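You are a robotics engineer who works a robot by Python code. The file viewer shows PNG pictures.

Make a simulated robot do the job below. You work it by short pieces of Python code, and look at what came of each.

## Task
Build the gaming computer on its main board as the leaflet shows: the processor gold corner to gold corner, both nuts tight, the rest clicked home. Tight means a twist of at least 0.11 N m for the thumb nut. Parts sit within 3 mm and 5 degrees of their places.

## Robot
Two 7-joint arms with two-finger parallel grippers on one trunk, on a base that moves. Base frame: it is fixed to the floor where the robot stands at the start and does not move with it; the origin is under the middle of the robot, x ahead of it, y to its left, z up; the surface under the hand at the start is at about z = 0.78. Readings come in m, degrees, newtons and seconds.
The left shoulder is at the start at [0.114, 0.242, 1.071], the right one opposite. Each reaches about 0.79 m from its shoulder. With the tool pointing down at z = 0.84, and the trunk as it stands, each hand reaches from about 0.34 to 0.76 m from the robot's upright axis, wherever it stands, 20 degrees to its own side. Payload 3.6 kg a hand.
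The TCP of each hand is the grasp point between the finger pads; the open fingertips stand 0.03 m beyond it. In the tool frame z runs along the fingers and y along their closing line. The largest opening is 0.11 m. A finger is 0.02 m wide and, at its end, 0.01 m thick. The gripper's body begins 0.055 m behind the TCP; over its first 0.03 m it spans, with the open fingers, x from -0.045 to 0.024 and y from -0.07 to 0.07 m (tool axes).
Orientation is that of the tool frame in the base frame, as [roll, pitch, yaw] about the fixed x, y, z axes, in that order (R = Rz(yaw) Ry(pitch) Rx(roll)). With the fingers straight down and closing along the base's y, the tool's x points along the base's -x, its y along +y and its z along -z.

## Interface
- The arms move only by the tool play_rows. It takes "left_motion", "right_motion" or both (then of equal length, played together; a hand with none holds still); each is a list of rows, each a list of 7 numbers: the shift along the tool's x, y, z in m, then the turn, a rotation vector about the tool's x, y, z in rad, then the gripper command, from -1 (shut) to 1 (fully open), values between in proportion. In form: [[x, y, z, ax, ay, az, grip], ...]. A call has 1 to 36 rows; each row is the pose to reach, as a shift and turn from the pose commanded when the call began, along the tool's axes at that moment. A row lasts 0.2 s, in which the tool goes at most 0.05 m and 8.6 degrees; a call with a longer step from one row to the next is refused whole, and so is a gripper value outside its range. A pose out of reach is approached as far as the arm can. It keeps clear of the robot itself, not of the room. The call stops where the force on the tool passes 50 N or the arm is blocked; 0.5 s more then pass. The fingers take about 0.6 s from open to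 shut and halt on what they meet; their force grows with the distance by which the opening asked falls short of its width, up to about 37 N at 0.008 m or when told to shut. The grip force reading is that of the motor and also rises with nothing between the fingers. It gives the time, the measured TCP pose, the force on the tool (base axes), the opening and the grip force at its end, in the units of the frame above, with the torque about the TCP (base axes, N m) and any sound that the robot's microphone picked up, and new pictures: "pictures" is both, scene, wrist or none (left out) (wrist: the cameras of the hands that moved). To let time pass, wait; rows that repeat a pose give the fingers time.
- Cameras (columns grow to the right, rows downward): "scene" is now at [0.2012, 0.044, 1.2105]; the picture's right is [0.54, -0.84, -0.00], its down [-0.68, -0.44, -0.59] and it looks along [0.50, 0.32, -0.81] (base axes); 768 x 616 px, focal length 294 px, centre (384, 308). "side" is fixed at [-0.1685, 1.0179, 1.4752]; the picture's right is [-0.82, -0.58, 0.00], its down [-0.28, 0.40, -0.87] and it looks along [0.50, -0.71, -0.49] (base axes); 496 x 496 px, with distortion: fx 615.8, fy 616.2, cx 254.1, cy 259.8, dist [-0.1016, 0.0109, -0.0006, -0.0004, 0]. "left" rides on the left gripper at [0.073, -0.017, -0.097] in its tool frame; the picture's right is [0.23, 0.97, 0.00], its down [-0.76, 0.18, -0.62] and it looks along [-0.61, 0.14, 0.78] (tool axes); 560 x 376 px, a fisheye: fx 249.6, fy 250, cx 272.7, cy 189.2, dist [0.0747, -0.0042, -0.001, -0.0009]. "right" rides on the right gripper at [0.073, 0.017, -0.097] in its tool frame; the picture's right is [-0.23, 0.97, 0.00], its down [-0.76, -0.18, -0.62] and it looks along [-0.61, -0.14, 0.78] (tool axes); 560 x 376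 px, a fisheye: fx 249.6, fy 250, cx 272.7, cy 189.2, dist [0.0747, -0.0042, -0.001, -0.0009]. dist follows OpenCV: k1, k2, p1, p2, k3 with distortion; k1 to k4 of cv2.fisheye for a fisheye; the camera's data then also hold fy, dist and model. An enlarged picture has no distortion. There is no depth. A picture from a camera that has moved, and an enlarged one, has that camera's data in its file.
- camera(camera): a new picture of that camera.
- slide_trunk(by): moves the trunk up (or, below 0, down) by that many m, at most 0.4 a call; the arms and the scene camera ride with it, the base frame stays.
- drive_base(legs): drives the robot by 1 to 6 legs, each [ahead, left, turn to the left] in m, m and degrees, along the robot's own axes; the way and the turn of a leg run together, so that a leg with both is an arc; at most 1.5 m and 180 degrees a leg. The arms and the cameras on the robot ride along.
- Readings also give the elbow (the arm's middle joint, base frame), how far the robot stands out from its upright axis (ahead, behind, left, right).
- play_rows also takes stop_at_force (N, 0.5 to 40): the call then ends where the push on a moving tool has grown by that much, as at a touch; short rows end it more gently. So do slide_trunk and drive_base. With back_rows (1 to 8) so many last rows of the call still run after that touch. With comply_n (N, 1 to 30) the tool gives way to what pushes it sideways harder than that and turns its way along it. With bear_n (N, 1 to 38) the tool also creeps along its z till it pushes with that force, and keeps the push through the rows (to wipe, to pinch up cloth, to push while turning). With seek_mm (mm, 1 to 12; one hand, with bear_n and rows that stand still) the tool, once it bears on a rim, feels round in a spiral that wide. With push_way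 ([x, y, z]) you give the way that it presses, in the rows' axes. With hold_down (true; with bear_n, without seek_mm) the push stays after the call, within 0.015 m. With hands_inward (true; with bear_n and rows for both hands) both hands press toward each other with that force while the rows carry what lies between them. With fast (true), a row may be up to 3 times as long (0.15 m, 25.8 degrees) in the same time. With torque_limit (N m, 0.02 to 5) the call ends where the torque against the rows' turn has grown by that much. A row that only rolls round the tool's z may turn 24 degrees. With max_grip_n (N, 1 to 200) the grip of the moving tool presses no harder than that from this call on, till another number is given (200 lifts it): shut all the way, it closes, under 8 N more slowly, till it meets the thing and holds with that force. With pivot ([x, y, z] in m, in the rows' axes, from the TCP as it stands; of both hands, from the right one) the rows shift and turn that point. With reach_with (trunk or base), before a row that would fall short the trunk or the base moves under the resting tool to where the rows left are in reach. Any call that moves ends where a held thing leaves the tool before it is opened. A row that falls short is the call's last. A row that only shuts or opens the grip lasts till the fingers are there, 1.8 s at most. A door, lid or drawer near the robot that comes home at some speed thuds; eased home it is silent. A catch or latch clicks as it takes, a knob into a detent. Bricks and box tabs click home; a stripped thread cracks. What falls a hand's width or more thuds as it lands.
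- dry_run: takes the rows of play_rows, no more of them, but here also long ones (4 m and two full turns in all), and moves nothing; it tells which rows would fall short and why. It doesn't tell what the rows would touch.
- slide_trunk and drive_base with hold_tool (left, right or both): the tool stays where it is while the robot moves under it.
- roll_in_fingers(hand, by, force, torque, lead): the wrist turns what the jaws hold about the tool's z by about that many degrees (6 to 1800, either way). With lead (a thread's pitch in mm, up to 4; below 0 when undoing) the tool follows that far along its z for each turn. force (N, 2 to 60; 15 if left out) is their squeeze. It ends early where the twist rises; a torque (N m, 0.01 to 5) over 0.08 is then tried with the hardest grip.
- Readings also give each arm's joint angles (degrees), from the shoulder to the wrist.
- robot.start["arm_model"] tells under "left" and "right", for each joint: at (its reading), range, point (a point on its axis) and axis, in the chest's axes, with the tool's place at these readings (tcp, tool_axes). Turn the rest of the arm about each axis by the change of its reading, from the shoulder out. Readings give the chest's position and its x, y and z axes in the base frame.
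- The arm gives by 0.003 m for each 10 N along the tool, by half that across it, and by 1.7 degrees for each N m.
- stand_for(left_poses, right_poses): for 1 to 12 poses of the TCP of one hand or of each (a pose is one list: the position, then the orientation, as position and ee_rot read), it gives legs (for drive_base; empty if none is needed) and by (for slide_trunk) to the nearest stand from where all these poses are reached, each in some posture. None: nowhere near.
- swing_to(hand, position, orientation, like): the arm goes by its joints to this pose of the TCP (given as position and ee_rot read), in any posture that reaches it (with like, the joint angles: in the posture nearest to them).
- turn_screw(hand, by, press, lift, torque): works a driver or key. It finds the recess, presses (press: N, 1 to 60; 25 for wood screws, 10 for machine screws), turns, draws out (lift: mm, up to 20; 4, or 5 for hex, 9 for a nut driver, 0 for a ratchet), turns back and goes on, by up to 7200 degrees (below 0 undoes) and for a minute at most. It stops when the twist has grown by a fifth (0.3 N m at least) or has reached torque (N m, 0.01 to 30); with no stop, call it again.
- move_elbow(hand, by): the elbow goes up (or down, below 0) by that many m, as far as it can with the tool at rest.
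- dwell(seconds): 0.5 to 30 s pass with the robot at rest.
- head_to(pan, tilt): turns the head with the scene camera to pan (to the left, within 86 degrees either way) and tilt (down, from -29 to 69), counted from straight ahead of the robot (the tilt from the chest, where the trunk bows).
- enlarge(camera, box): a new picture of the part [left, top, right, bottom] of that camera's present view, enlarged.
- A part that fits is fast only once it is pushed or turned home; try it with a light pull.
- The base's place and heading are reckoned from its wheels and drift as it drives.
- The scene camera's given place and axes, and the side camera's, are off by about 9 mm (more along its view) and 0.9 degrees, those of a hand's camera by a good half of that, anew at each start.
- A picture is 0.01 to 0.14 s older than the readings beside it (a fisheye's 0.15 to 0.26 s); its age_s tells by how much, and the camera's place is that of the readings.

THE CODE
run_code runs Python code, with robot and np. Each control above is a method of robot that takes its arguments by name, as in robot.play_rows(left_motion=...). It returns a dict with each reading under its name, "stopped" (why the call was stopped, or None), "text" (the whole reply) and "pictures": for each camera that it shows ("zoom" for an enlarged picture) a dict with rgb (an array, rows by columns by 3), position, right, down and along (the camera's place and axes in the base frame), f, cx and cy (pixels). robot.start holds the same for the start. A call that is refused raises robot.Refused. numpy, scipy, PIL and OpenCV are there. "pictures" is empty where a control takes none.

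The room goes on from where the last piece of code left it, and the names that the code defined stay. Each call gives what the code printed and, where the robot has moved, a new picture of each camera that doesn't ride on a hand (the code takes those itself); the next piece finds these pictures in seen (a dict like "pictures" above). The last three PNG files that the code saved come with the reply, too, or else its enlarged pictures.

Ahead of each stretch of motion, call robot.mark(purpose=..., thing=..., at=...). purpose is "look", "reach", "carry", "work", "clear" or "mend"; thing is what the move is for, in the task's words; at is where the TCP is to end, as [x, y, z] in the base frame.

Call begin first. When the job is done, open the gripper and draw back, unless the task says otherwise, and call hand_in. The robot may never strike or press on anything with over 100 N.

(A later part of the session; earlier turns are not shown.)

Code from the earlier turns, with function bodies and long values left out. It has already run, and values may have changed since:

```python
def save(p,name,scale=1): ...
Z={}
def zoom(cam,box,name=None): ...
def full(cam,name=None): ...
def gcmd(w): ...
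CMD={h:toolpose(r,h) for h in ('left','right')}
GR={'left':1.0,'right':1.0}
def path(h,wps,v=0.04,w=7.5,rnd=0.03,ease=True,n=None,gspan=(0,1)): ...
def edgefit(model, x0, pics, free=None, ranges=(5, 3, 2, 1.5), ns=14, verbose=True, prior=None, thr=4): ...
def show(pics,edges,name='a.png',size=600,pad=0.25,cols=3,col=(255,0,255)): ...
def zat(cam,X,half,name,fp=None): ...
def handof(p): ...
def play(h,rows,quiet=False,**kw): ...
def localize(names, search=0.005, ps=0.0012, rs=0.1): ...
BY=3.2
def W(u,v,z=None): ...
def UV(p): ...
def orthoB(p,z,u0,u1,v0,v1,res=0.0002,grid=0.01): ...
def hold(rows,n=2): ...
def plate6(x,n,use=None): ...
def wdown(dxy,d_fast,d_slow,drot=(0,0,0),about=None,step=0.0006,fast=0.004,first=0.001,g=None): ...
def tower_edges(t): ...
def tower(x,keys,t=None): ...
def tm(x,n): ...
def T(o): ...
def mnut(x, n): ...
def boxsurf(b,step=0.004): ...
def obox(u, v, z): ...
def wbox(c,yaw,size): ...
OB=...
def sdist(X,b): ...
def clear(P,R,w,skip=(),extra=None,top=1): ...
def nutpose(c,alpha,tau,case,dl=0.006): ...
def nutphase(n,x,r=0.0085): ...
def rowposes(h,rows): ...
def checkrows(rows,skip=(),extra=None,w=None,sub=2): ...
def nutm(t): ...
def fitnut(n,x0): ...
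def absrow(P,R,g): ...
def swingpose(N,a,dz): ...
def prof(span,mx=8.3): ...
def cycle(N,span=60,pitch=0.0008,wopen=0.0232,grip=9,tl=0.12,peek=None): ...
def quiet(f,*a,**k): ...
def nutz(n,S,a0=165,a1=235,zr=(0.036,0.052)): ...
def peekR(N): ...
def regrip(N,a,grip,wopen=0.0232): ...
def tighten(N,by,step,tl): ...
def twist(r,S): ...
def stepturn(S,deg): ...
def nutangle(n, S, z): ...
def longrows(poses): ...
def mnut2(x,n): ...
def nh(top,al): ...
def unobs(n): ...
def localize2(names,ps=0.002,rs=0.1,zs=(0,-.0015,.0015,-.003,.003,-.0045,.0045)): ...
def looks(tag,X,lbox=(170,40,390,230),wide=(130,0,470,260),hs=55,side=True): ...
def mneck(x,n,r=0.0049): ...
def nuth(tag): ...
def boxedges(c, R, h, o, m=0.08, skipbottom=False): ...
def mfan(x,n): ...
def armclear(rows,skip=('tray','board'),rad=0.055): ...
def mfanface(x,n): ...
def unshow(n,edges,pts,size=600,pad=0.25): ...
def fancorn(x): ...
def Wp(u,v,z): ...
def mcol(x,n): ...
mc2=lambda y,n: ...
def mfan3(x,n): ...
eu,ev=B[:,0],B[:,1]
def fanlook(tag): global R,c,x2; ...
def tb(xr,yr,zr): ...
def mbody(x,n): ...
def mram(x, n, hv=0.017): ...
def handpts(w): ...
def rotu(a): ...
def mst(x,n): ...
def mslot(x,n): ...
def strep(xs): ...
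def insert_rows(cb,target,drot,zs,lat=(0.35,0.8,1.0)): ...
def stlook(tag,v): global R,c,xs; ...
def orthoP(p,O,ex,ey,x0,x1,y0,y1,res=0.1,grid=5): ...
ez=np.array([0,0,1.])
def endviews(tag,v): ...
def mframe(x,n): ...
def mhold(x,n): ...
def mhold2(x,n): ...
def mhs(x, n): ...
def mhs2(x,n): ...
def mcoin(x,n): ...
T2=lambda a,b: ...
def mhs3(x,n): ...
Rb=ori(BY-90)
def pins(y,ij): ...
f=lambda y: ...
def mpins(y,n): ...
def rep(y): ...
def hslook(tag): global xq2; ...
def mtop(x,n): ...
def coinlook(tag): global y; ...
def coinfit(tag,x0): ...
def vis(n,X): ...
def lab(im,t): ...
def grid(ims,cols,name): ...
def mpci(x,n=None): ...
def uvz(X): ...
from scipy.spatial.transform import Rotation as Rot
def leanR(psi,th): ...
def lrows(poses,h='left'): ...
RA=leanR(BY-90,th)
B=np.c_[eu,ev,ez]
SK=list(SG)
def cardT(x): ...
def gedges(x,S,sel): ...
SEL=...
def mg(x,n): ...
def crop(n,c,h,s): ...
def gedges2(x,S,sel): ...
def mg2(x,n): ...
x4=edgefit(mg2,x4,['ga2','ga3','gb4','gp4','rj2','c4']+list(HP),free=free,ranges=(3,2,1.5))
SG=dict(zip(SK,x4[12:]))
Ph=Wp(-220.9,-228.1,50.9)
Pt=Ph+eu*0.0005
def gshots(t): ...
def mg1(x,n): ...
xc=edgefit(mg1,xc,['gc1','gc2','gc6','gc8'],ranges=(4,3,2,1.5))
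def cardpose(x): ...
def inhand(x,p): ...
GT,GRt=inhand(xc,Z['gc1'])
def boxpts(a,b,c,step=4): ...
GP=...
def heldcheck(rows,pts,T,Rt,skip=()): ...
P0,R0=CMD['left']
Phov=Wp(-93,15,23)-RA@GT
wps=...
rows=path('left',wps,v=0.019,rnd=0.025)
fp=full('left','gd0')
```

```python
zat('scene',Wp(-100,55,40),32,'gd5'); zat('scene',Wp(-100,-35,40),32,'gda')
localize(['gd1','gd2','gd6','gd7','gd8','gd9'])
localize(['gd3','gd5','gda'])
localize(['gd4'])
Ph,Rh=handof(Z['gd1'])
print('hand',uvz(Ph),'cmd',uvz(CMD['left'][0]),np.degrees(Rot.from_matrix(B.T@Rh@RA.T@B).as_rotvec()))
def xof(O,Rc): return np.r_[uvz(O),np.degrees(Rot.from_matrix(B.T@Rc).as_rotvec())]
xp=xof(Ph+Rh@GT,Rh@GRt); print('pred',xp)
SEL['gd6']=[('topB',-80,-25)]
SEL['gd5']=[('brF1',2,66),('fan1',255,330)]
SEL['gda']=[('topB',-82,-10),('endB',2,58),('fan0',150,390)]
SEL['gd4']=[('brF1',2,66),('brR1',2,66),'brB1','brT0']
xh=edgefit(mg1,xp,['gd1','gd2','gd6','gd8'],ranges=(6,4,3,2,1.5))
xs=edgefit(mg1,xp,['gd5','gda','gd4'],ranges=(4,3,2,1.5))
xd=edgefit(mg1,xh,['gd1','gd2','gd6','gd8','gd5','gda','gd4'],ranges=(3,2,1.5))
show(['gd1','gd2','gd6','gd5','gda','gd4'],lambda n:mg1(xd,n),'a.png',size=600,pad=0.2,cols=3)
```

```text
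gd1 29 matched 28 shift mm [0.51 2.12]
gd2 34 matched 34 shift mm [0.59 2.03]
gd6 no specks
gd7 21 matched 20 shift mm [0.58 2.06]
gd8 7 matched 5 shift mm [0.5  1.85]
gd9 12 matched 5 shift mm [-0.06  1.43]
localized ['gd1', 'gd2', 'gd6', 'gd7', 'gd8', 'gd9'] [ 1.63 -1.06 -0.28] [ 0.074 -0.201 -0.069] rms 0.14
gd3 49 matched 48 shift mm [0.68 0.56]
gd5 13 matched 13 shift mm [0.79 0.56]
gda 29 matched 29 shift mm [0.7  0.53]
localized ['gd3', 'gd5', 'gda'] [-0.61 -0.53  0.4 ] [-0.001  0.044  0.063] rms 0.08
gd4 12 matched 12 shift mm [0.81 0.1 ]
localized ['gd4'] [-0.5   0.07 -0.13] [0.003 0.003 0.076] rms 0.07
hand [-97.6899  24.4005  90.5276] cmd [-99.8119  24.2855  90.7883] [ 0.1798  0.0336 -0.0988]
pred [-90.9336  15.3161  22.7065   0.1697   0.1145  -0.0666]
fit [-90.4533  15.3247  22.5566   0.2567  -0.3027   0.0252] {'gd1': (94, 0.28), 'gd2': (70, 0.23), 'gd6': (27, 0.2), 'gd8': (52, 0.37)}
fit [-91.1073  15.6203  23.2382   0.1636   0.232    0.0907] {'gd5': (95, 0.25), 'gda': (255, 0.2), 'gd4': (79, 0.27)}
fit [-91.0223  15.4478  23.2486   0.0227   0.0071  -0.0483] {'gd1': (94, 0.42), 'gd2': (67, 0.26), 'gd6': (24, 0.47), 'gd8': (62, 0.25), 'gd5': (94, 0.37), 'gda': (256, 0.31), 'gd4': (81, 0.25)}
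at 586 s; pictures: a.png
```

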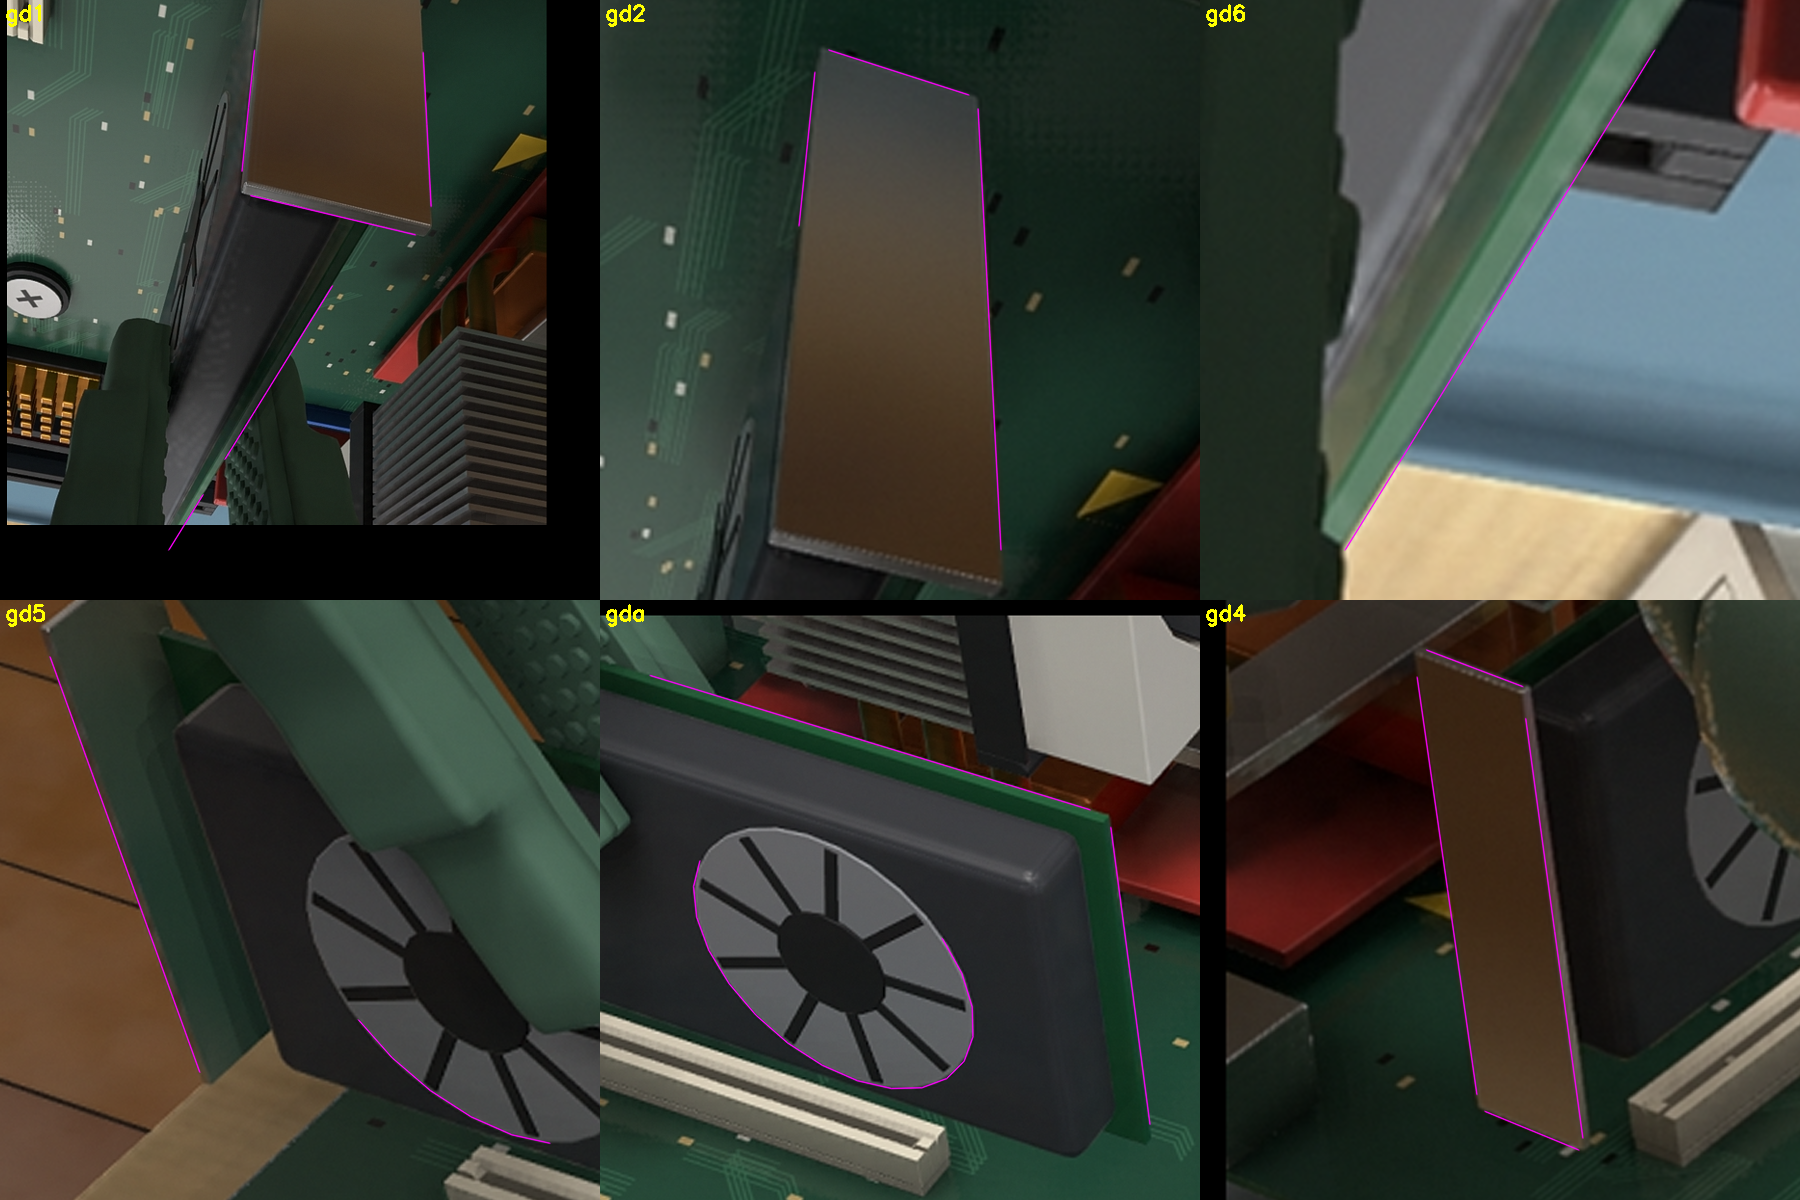

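```python
CMD['left']=(Ph.copy(),Rh.copy())
O,Rc=cardpose(xd)
GT=Rh.T@(O-Ph); GRt=Rh.T@Rc
Pt=Ph+eu*(-0.00198)+ev*(-0.00045)+ez*(-0.0047)
robot.mark(purpose='carry',thing='graphics card',at=list(map(float,Pt)))
rows=path('left',[(Pt,Rh,-1)],v=0.0022)
r=play('left',hold(rows,2))
def gpulook(t,showit=True):
    gshots(t)
    zoom('left',(100,20,300,220),t+'7')
    zat('scene',Wp(-105,10,30),62,t+'3'); zat('side',Wp(-105,30,30),45,t+'4')
    zat('scene',Wp(-100,55,35),32,t+'5'); zat('scene',Wp(-100,-35,35),32,t+'a')
    quiet(localize,[t+k for k in '12678']); quiet(localize,[t+k for k in '35a']); quiet(localize,[t+'4'])
    for k in '65a4': SEL[t+k]=SEL['gd'+k]
    Ph,Rh=handof(Z[t+'1'])
    print('hand',np.round(uvz(Ph),2),'cmd',np.round(uvz(CMD['left'][0]),2),np.round(np.degrees(Rot.from_matrix(B.T@Rh@RA.T@B).as_rotvec()),2))
    xp=xof(Ph+Rh@GT,Rh@GRt); print('pred',np.round(xp,2))
    xd=edgefit(mg1,xp,[t+k for k in '12685a4'],ranges=(5,3,2,1.5))
    if showit: show([t+k for k in '1265a4'],lambda n:mg1(xd,n),'a.png',size=600,pad=0.2,cols=3)
    return Ph,Rh,xd
Ph,Rh,xd=gpulook('ge')
```

```text
t 587.2 stop: None | pos [0.5165, 0.3802, 0.8987] rot [179.9, 27.9, 93.2] F [-1.0, 0.3, -0.6] T [0.02, -0.02, 0.01] w 0.0142 gf 37.2 q [72.0, 70.0, -49.4, 92.3, 139.8, -107.7, -33.0]
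    left joints allow a turn about the tool's z of: [180.0, -210.0] / left_mean force: [-0.37, 0.12, -1.59]
    cmd [0.5175 0.3813 0.898 ] meas-cmd mm [-1.  -1.1  0.7] deg [-0.07 -0.13  0.15]
hand [-99.57  24.05  85.87] cmd [-99.67  23.95  85.83] [ 0.2   0.01 -0.05]
pred [-92.88  15.13  18.59   0.05  -0.01  -0.  ]
fit [-92.7486  15.0331  18.1725   0.1539   0.0225   0.0478] {'ge1': (105, 0.18), 'ge2': (70, 0.34), 'ge6': (28, 0.29), 'ge8': (50, 0.19), 'ge5': (93, 0.3), 'gea': (260, 0.33), 'ge4': (80, 0.21)}
at 587 s; pictures: scene, side, a.png
```

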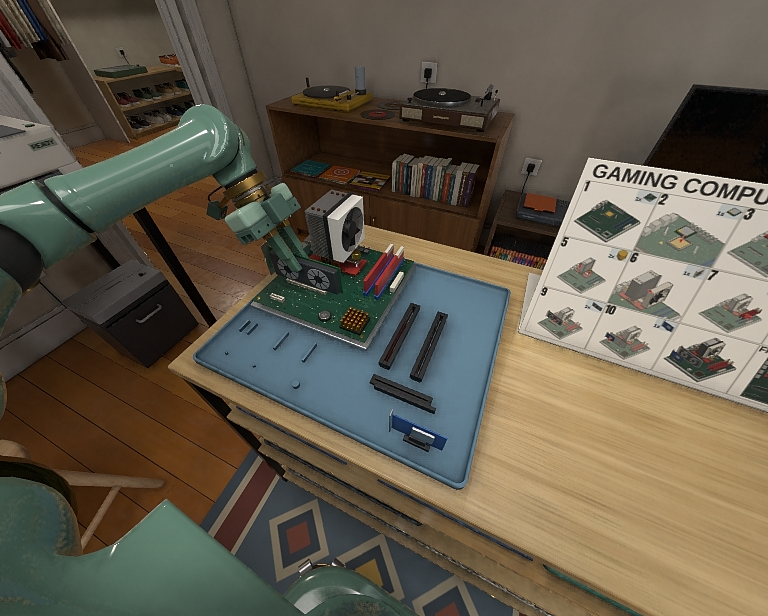

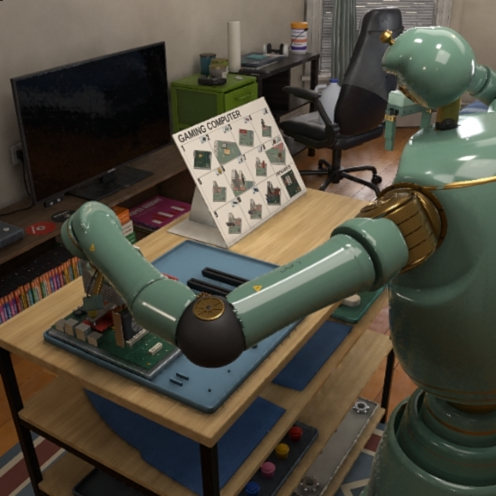

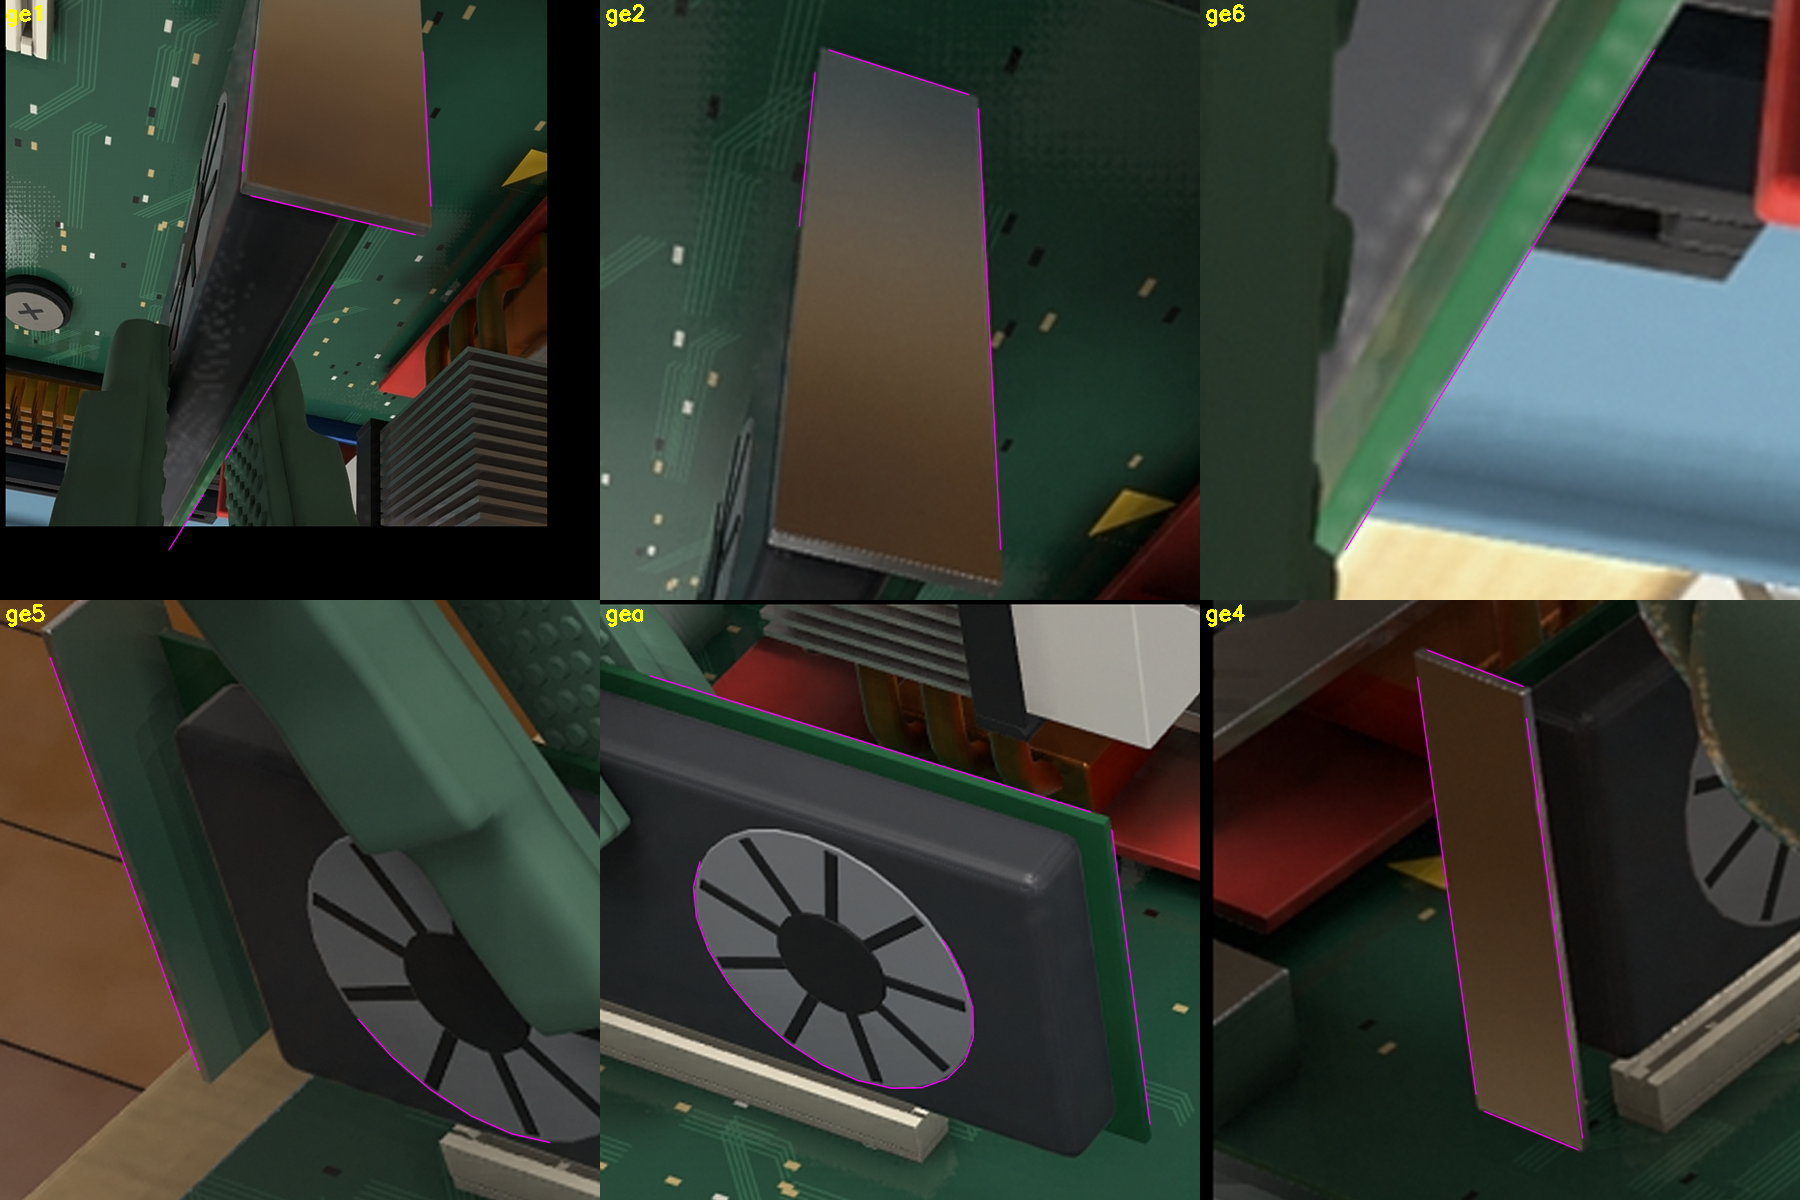

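```python
CMD['left']=(Ph.copy(),Rh.copy())
Pt=Ph+eu*(-0.00015)+ez*(-0.015)
robot.mark(purpose='work',thing='graphics card',at=list(map(float,Ph+ez*(-0.0095))))
rows=path('left',[(Pt,Rh,-1)],v=0.0017)
print(len(rows))
r=play('left',hold(rows,2))
Ph,Rh,xd=gpulook('gf')
```

```text
11
t 589.9 stop: None | pos [0.516, 0.38, 0.8927] rot [179.4, 27.9, 92.9] F [-2.2, -0.3, 18.4] T [0.1, 0.11, -0.04] w 0.0142 gf 37.0 q [70.7, 70.0, -49.1, 92.2, 138.7, -106.3, -34.4]
    left joints allow a turn about the tool's z of: [170.0, -220.0] / left_mean force: [-2.76, -0.59, 18.16]
    cmd [0.5175 0.3814 0.883 ] meas-cmd mm [-1.5 -1.4  9.7] deg [-0.08 -0.55  0.03]
hand [-100.33   23.88   79.98] cmd [-99.72  24.05  70.87] [ 0.23 -0.37 -0.08]
pred [-93.19  14.99  12.74   0.08  -0.4   -0.03]
fit [-93.0633  14.9372  12.3755   0.1892  -0.3947   0.0311] {'gf1': (96, 0.17), 'gf2': (70, 0.22), 'gf6': (27, 0.24), 'gf8': (67, 0.22), 'gf5': (92, 0.45), 'gfa': (254, 0.31), 'gf4': (80, 0.15)}
at 590 s; pictures: scene, side, a.png
```

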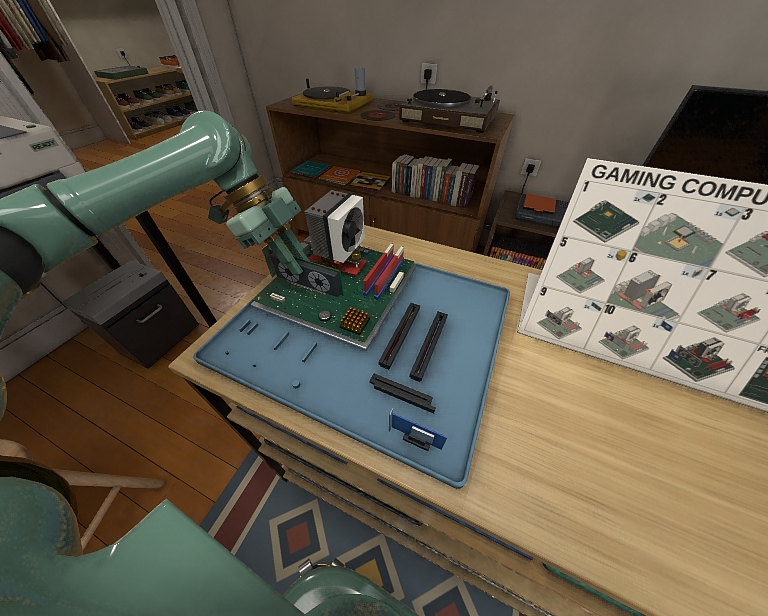

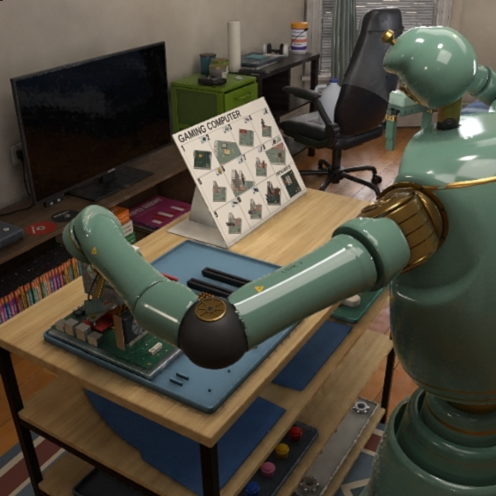

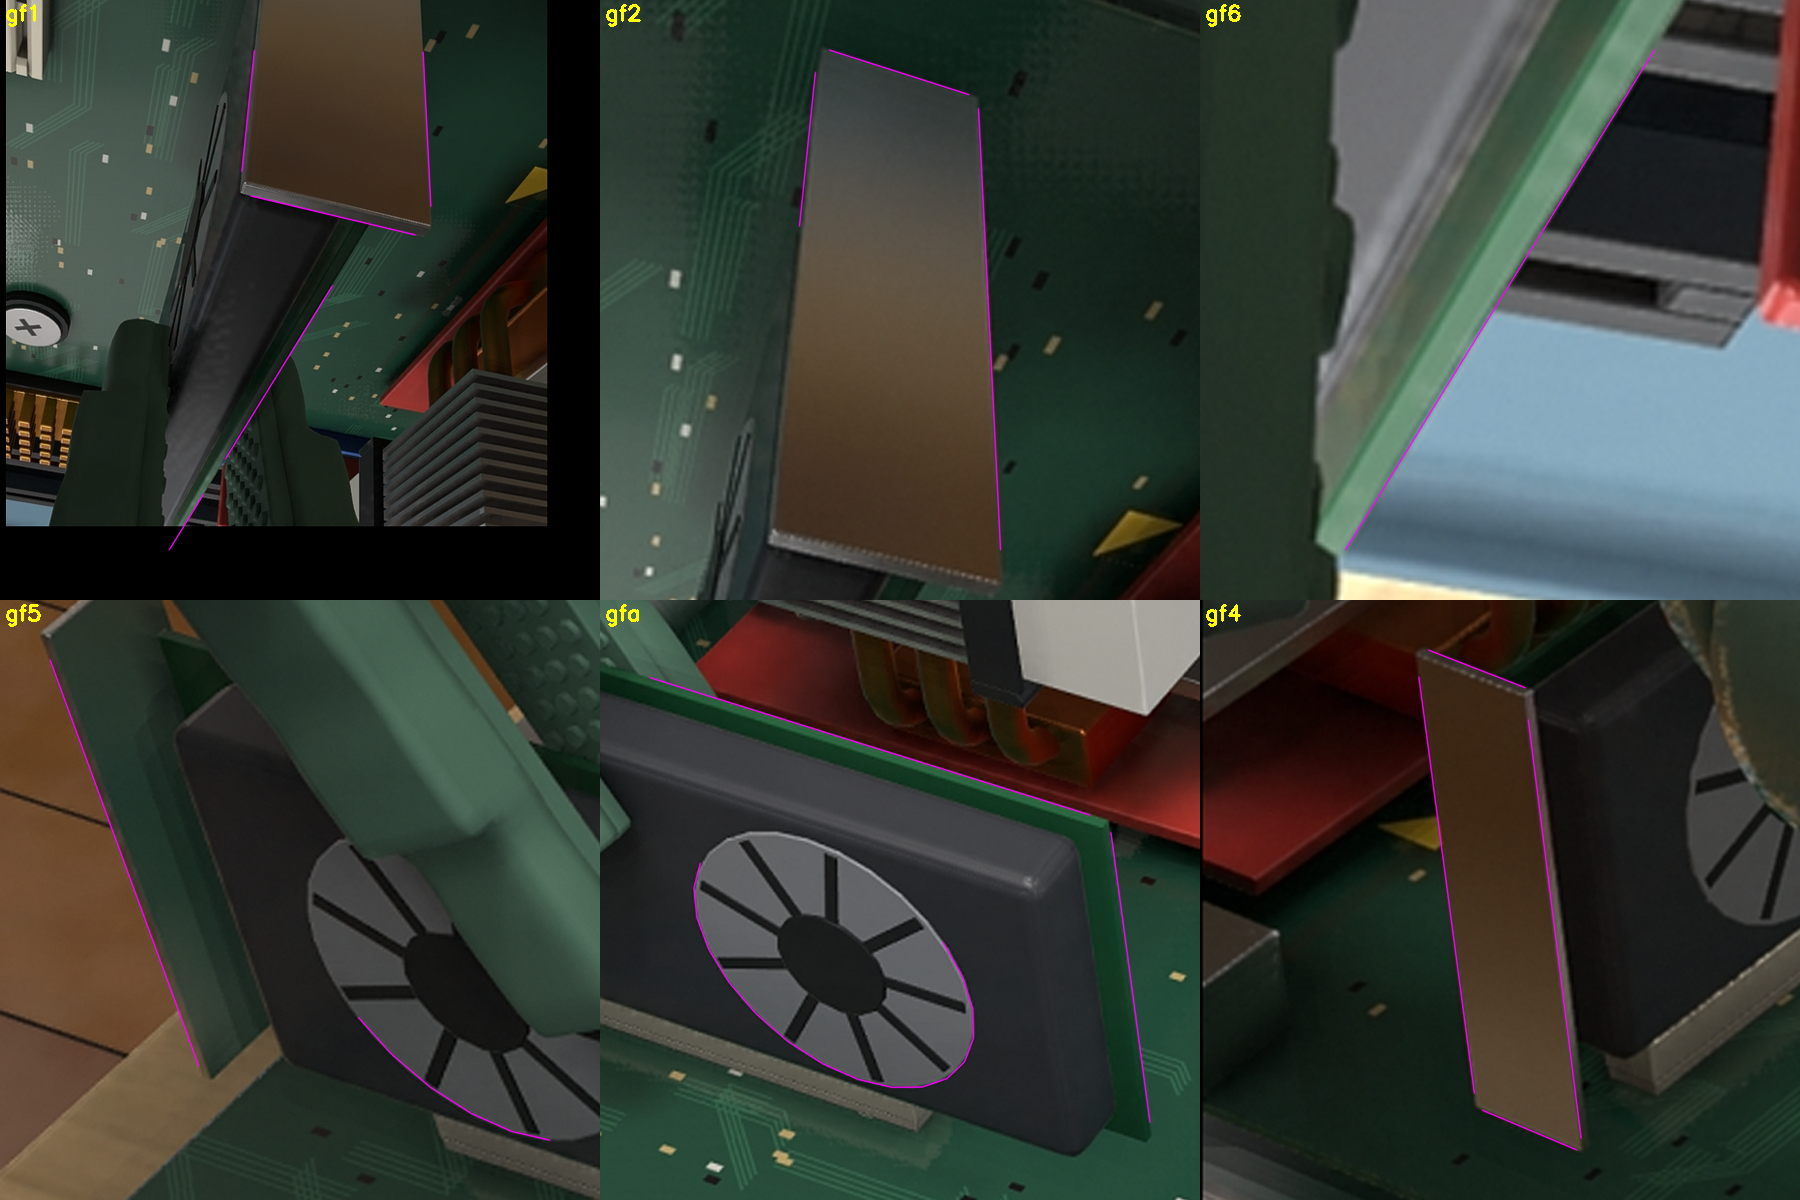

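```python
P0,R0=CMD['left']
Pt=P0+ez*(-0.006)
robot.mark(purpose='work',thing='graphics card',at=list(map(float,Ph+ez*(-0.003))))
rows=path('left',[(Pt,R0,-1)],v=0.0015)
print(len(rows))
r=play('left',hold(rows,2))
Ph,Rh,xd=gpulook('gg',showit=False)
```

```text
7
t 591.8 stop: None | pos [0.5157, 0.381, 0.8894] rot [179.2, 28.1, 92.9] F [-2.4, 0.0, 24.3] T [0.12, 0.01, -0.05] w 0.0142 gf 36.6 q [70.1, 70.0, -48.9, 92.1, 138.3, -105.6, -35.2]
    left joints allow a turn about the tool's z of: [170.0, -220.0] / heard: snap / left_mean force: [-2.59, -0.4, 24.04]
    cmd [0.5175 0.3814 0.877 ] meas-cmd mm [-1.8 -0.4 12.4] deg [-0.27 -0.74  0.13]
hand [-100.65   24.1    77.33] cmd [-99.72  24.05  64.87] [ 0.12 -0.58 -0.08]
pred [-93.26  15.07  10.13  -0.04  -0.61  -0.03]
fit [-93.0611  15.0248   9.7691   0.0867  -0.6788   0.054 ] {'gg1': (96, 0.17), 'gg2': (70, 0.25), 'gg6': (26, 0.26), 'gg8': (65, 0.26), 'gg5': (93, 0.46), 'gga': (254, 0.29), 'gg4': (77, 0.19)}
at 592 s; pictures: scene, side, 893_zoom.png, 894_zoom.png, 895_zoom.png
```

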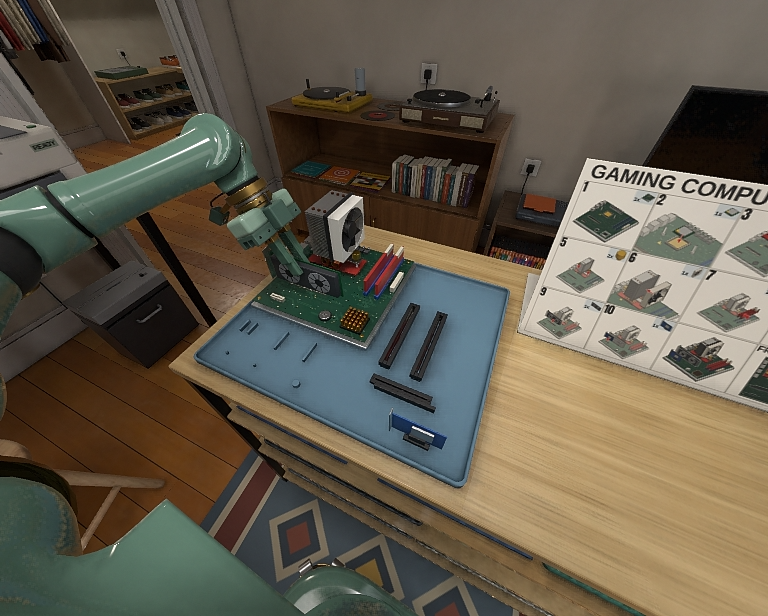

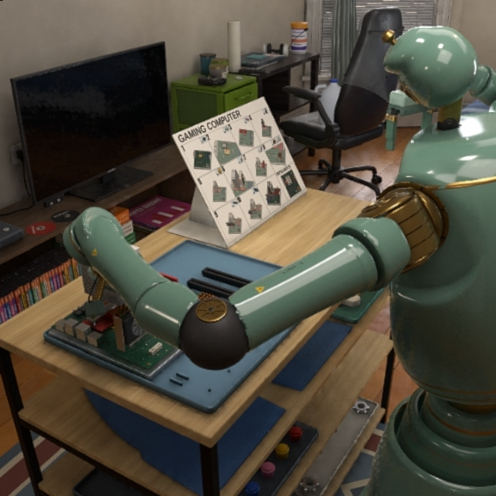

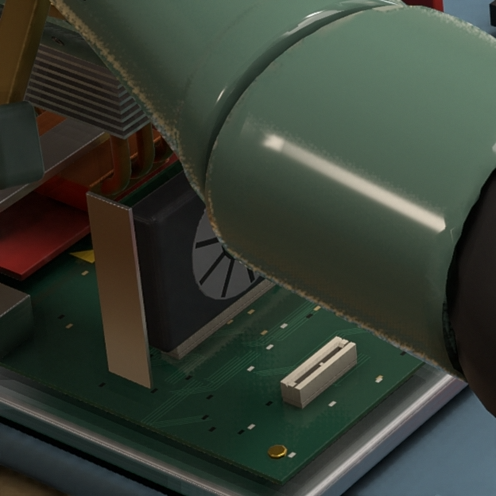

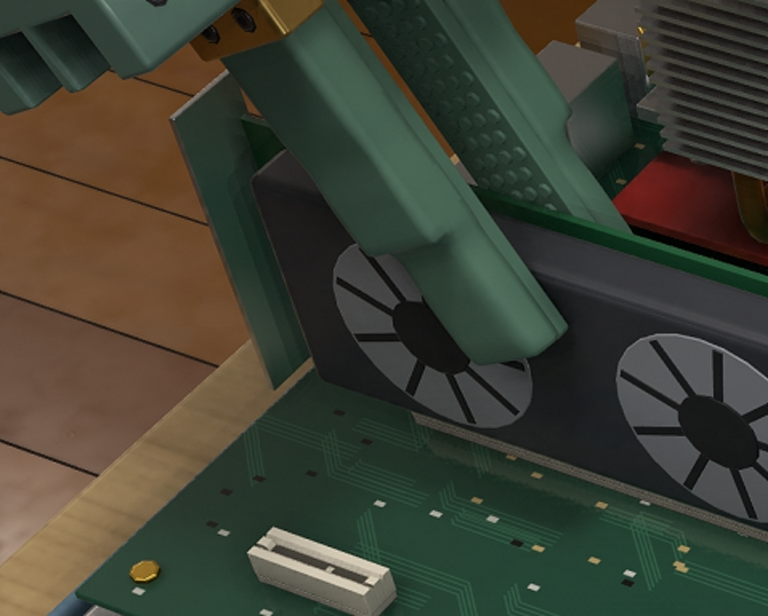

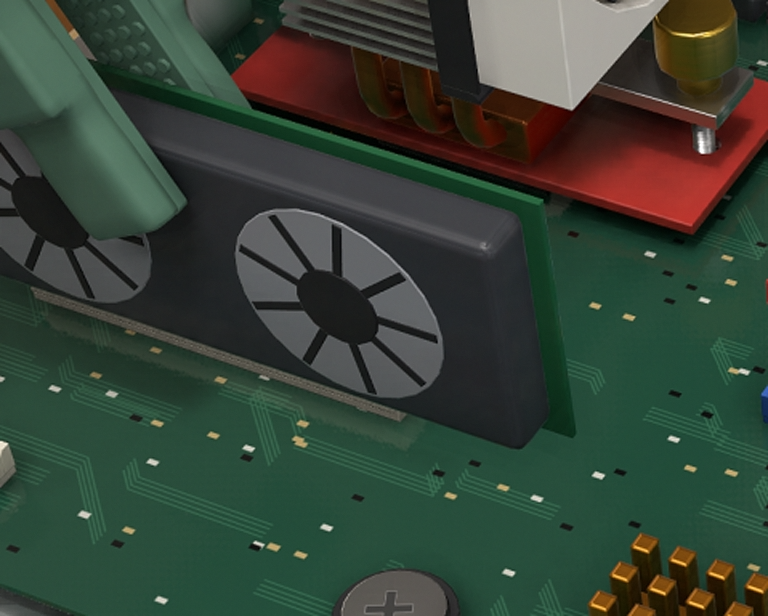

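```python
zat('scene',Wp(-275,-285,5),40,'wa1'); zat('scene',Wp(-120,-100,0),62,'wa2'); zat('side',Wp(-275,-285,5),30,'wa4'); zat('side',Wp(-130,50,0),45,'wa5')
localize(['wa1','wa2']); localize(['wa4','wa5'])
ims=[]
for n,u in [('wa1',-274.8),('h6',-274.8),('c7',-273.2),('gp4',-274.8),('wa4',-274.8),('hc0',-273.2)]:
    im=orthoP(Z[n],Wp(u,0,0),ev,ez,-330,-238,-28,48,res=0.15,grid=5)
    im=(255*(im/255.)**0.7).astype(np.uint8)
    ims.append(lab(im,n))
grid(ims,3,'a.png')
grid([Z['wa1']['rgb'],Z['wa4']['rgb']],2,'b.png')
```

```text
wa1 no specks
wa2 52 matched 51 shift mm [-0.03  0.05]
localized ['wa1', 'wa2'] [-0.69 -0.43  0.37] [0.013 0.041 0.06 ] rms 0.04
wa4 no specks
wa5 9 matched 9 shift mm [-0.02 -0.03]
localized ['wa4', 'wa5'] [-0.51  0.15 -0.05] [0.005 0.005 0.08 ] rms 0.09
at 592 s; pictures: a.png, b.png
```

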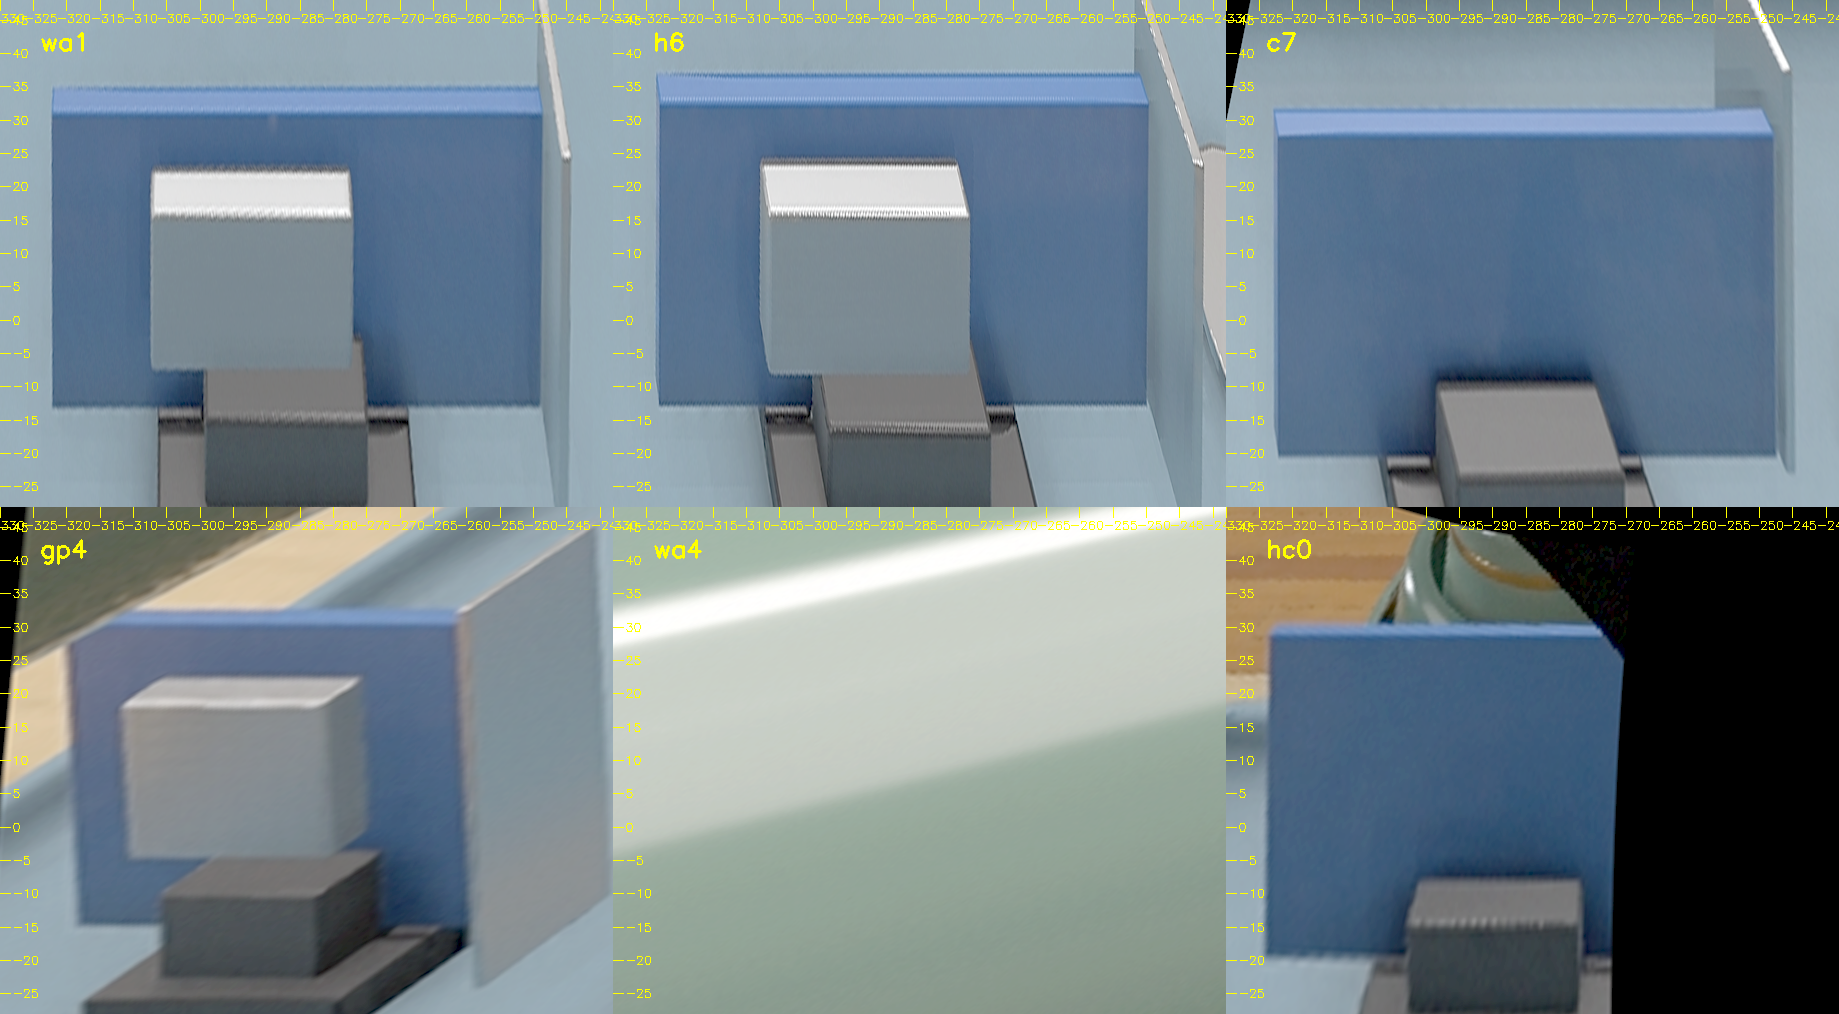

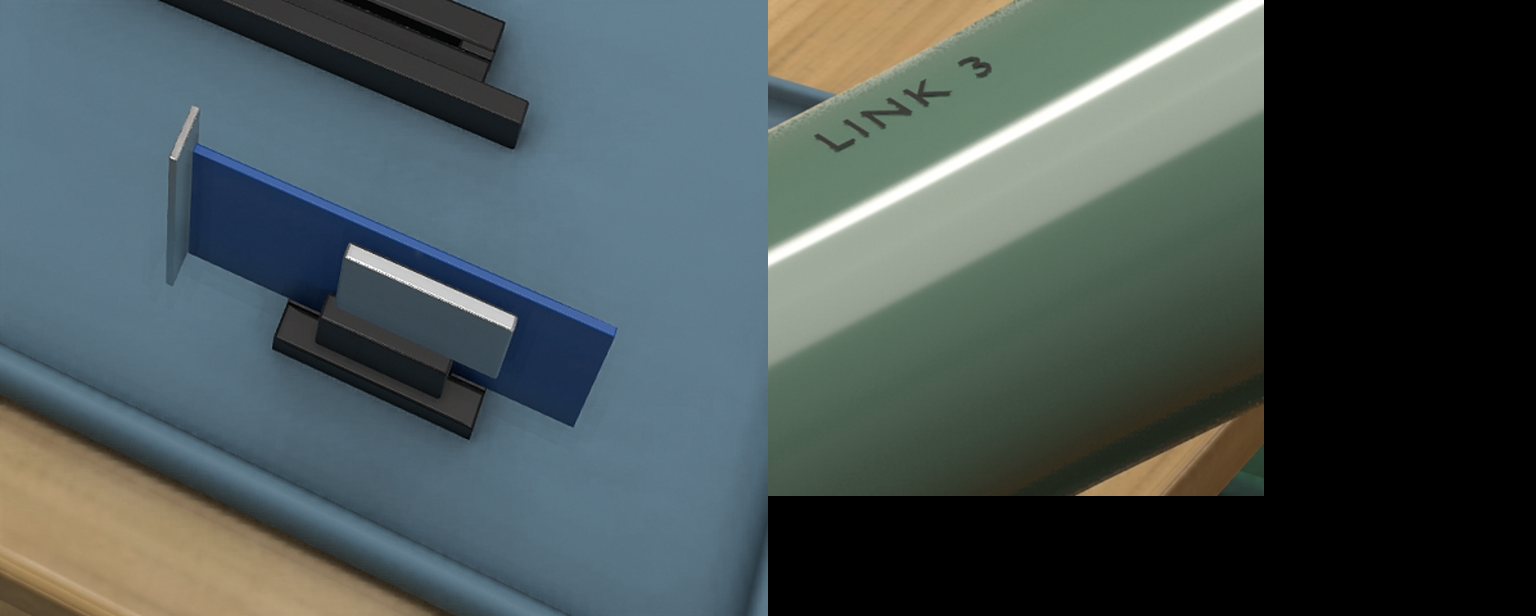

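```python
OB['gpu']=obox((-107.8,-92.2),(-70,85),(9,70)); OB['gpub']=obox((-109.8,-91),(85,86.3),(9,79.8))
OB['wifi']=obox((-277.2,-272),(-322.3,-248.6),(-24,29.4))
P0,R0=CMD['left']
print(uvz(P0),uvz(Ph))
Pun=P0+ez*0.0125
g26=gcmd(0.028); g22=gcmd(0.022)
Pw=Wp(-275.0,-287.2,36.5)
def rowsfrom(Pc,Rc,f):
    old=CMD['left']; CMD['left']=(Pc,Rc)
    try: return f()
    finally: CMD['left']=old
wps=[(Pun+ez*0.025,RA,g26),(Wp(-125,10,122),leanR(BY-90,24),g26),(Wp(-200,-140,115),leanR(BY-90,10),g22),(Wp(-272,-280,92),Rb,g22),(Wp(-275,-287.2,62),Rb,g22),(Pw,Rb,g22)]
def chk():
    GRs=GR['left']; GR['left']=g26
    rows=path('left',wps,v=0.024,rnd=0.025)
    print(len(rows)); checkrows(rows,skip=('holder','board')); armclear(rows)
    for rw in rows: print(np.round(uvz(Pun+R0@np.array(rw[:3])),1),round(rw[6],2))
    GR['left']=GRs
rowsfrom(Pun,R0,chk)
print(robot.dry_run(left_motion=lrows(wps))['text'])
```

```text
[-99.7235  24.0488  64.8671] [-100.652    24.1003   77.3274]
21
21 rows; nearest: [((4.4, 'tips', 'gpu'), 2.0), ((5.9, 'fingers', 'gpu'), 0.5), ((8.0, 'fingers', 'wifi'), 21.0), ((8.0, 'tips', 'wifi'), 20.0)]
arm nearest (98, 'fins', 0) end q [  92.   25.  -85.  130.  121. -119.   57.] elbow [0.399 0.346 1.01 ]
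[-99.7  24.   84.4] -0.49
[-101.8   22.9  100.3] -0.49
[-115.4   15.2  114.5] -0.49
[-129.5   -0.4  120.7] -0.5
[-139.9  -19.8  120.6] -0.51
[-150.3  -40.7  119.6] -0.53
[-160.8  -61.6  118.7] -0.54
[-171.2  -82.4  117.7] -0.56
[-181.6 -103.3  116.7] -0.57
[-192.1 -124.1  115.7] -0.59
[-202.5 -144.8  113.8] -0.6
[-213.1 -165.4  110.8] -0.6
[-223.6 -186.   107.4] -0.6
[-234.2 -206.5  104.1] -0.6
[-244.8 -227.   100.7] -0.6
[-255.3 -247.6   97.3] -0.6
[-265.4 -267.1   93.4] -0.6
[-272.7 -281.9   82.3] -0.6
[-274.8 -286.7   60.2] -0.6
[-275.  -287.2   43.5] -0.6
[-275.  -287.2   36.5] -0.6
every row is in reach
at 592 s; pictures: scene, side
```

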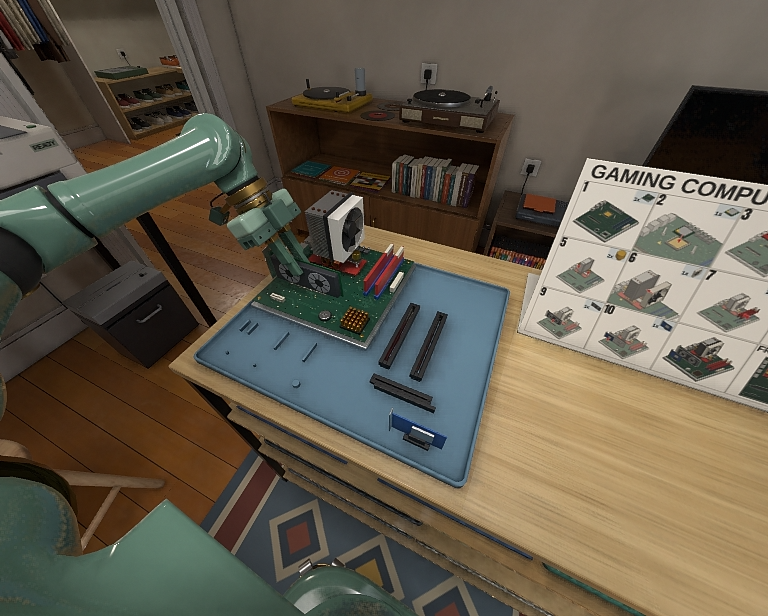

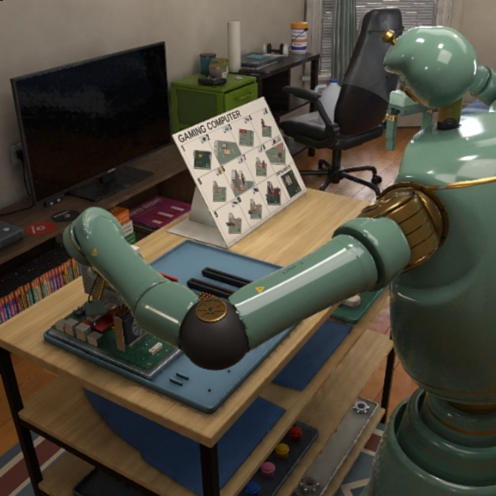

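```python
robot.mark(purpose='clear',thing='graphics card',at=list(map(float,Pun+ez*0.04)))
rows=lrows([(P0+ez*0.004,R0,-1),(P0+ez*0.009,R0,-1),(Pun,R0,-1),(Pun,R0,g26),(Pun,R0,g26)])
r=play('left',rows)
assert r['stopped'] is None and r['left_gripper_width']>0.025
wps=[(Pun+ez*0.045,RA,g26),(Wp(-130,0,130),leanR(BY-90,23),g26),(Wp(-200,-140,118),leanR(BY-90,10),g22),(Wp(-272,-280,92),Rb,g22),(Wp(-275,-287.2,62),Rb,g22),(Pw,Rb,g22)]
rows=path('left',wps,v=0.024,rnd=0.02)
checkrows(rows,skip=('holder','board'))
robot.mark(purpose='reach',thing='small blue card',at=list(map(float,Pw)))
r=play('left',hold(rows,2))
fp=full('left','wb0'); save(fp,'a.png',2)
zoom('left',(215,50,365,200),'wb1'); zoom('left',(130,0,470,260),'wb2')
zat('scene',Wp(-275,-285,5),45,'wb3'); zat('scene',Wp(-100,-20,30),62,'wb5'); zat('side',Wp(-100,30,30),55,'wb4')
grid([Z[n]['rgb'] for n in ['wb1','wb3']],2,'b.png'); grid([Z[n]['rgb'] for n in ['wb5','wb4']],2,'c.png')
```

```text
t 593.1 stop: None | pos [0.5162, 0.3808, 0.8892] rot [179.8, 28.0, 93.1] F [0.0, 0.1, 0.5] T [0.03, 0.0, 0.03] w 0.0282 gf 0.0 q [70.4, 70.1, -49.1, 92.4, 138.6, -106.1, -34.4]
    left joints allow a turn about the tool's z of: [170.0, -210.0] / left_mean force: [-0.41, 0.52, 0.17]
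    cmd [0.5175 0.3814 0.8895] meas-cmd mm [-1.3 -0.6 -0.3] deg [-0.19 -0.2   0.05]
22 rows; nearest: [((5.9, 'fingers', 'gpu'), 0.5), ((5.9, 'tips', 'gpu'), 1.0), ((8.0, 'fingers', 'wifi'), 22.0), ((8.0, 'tips', 'wifi'), 21.0)]
t 598.0 stop: None | pos [0.3587, 0.0585, 0.8511] rot [179.8, 0.2, 93.3] F [-0.2, -0.3, -0.3] T [-0.02, 0.01, 0.01] w 0.0222 gf 0.0 q [92.3, 24.5, -86.0, 130.2, 119.9, -118.6, 58.2]
    left joints allow a turn about the tool's z of: [250.0, -130.0] / left_mean force: [0.43, -0.47, -0.25]
    cmd [0.3599 0.0609 0.8486] meas-cmd mm [-1.2 -2.4  2.5] deg [-0.19 -0.21  0.1 ]
at 598 s; pictures: scene, side, a.png, b.png, c.png
```

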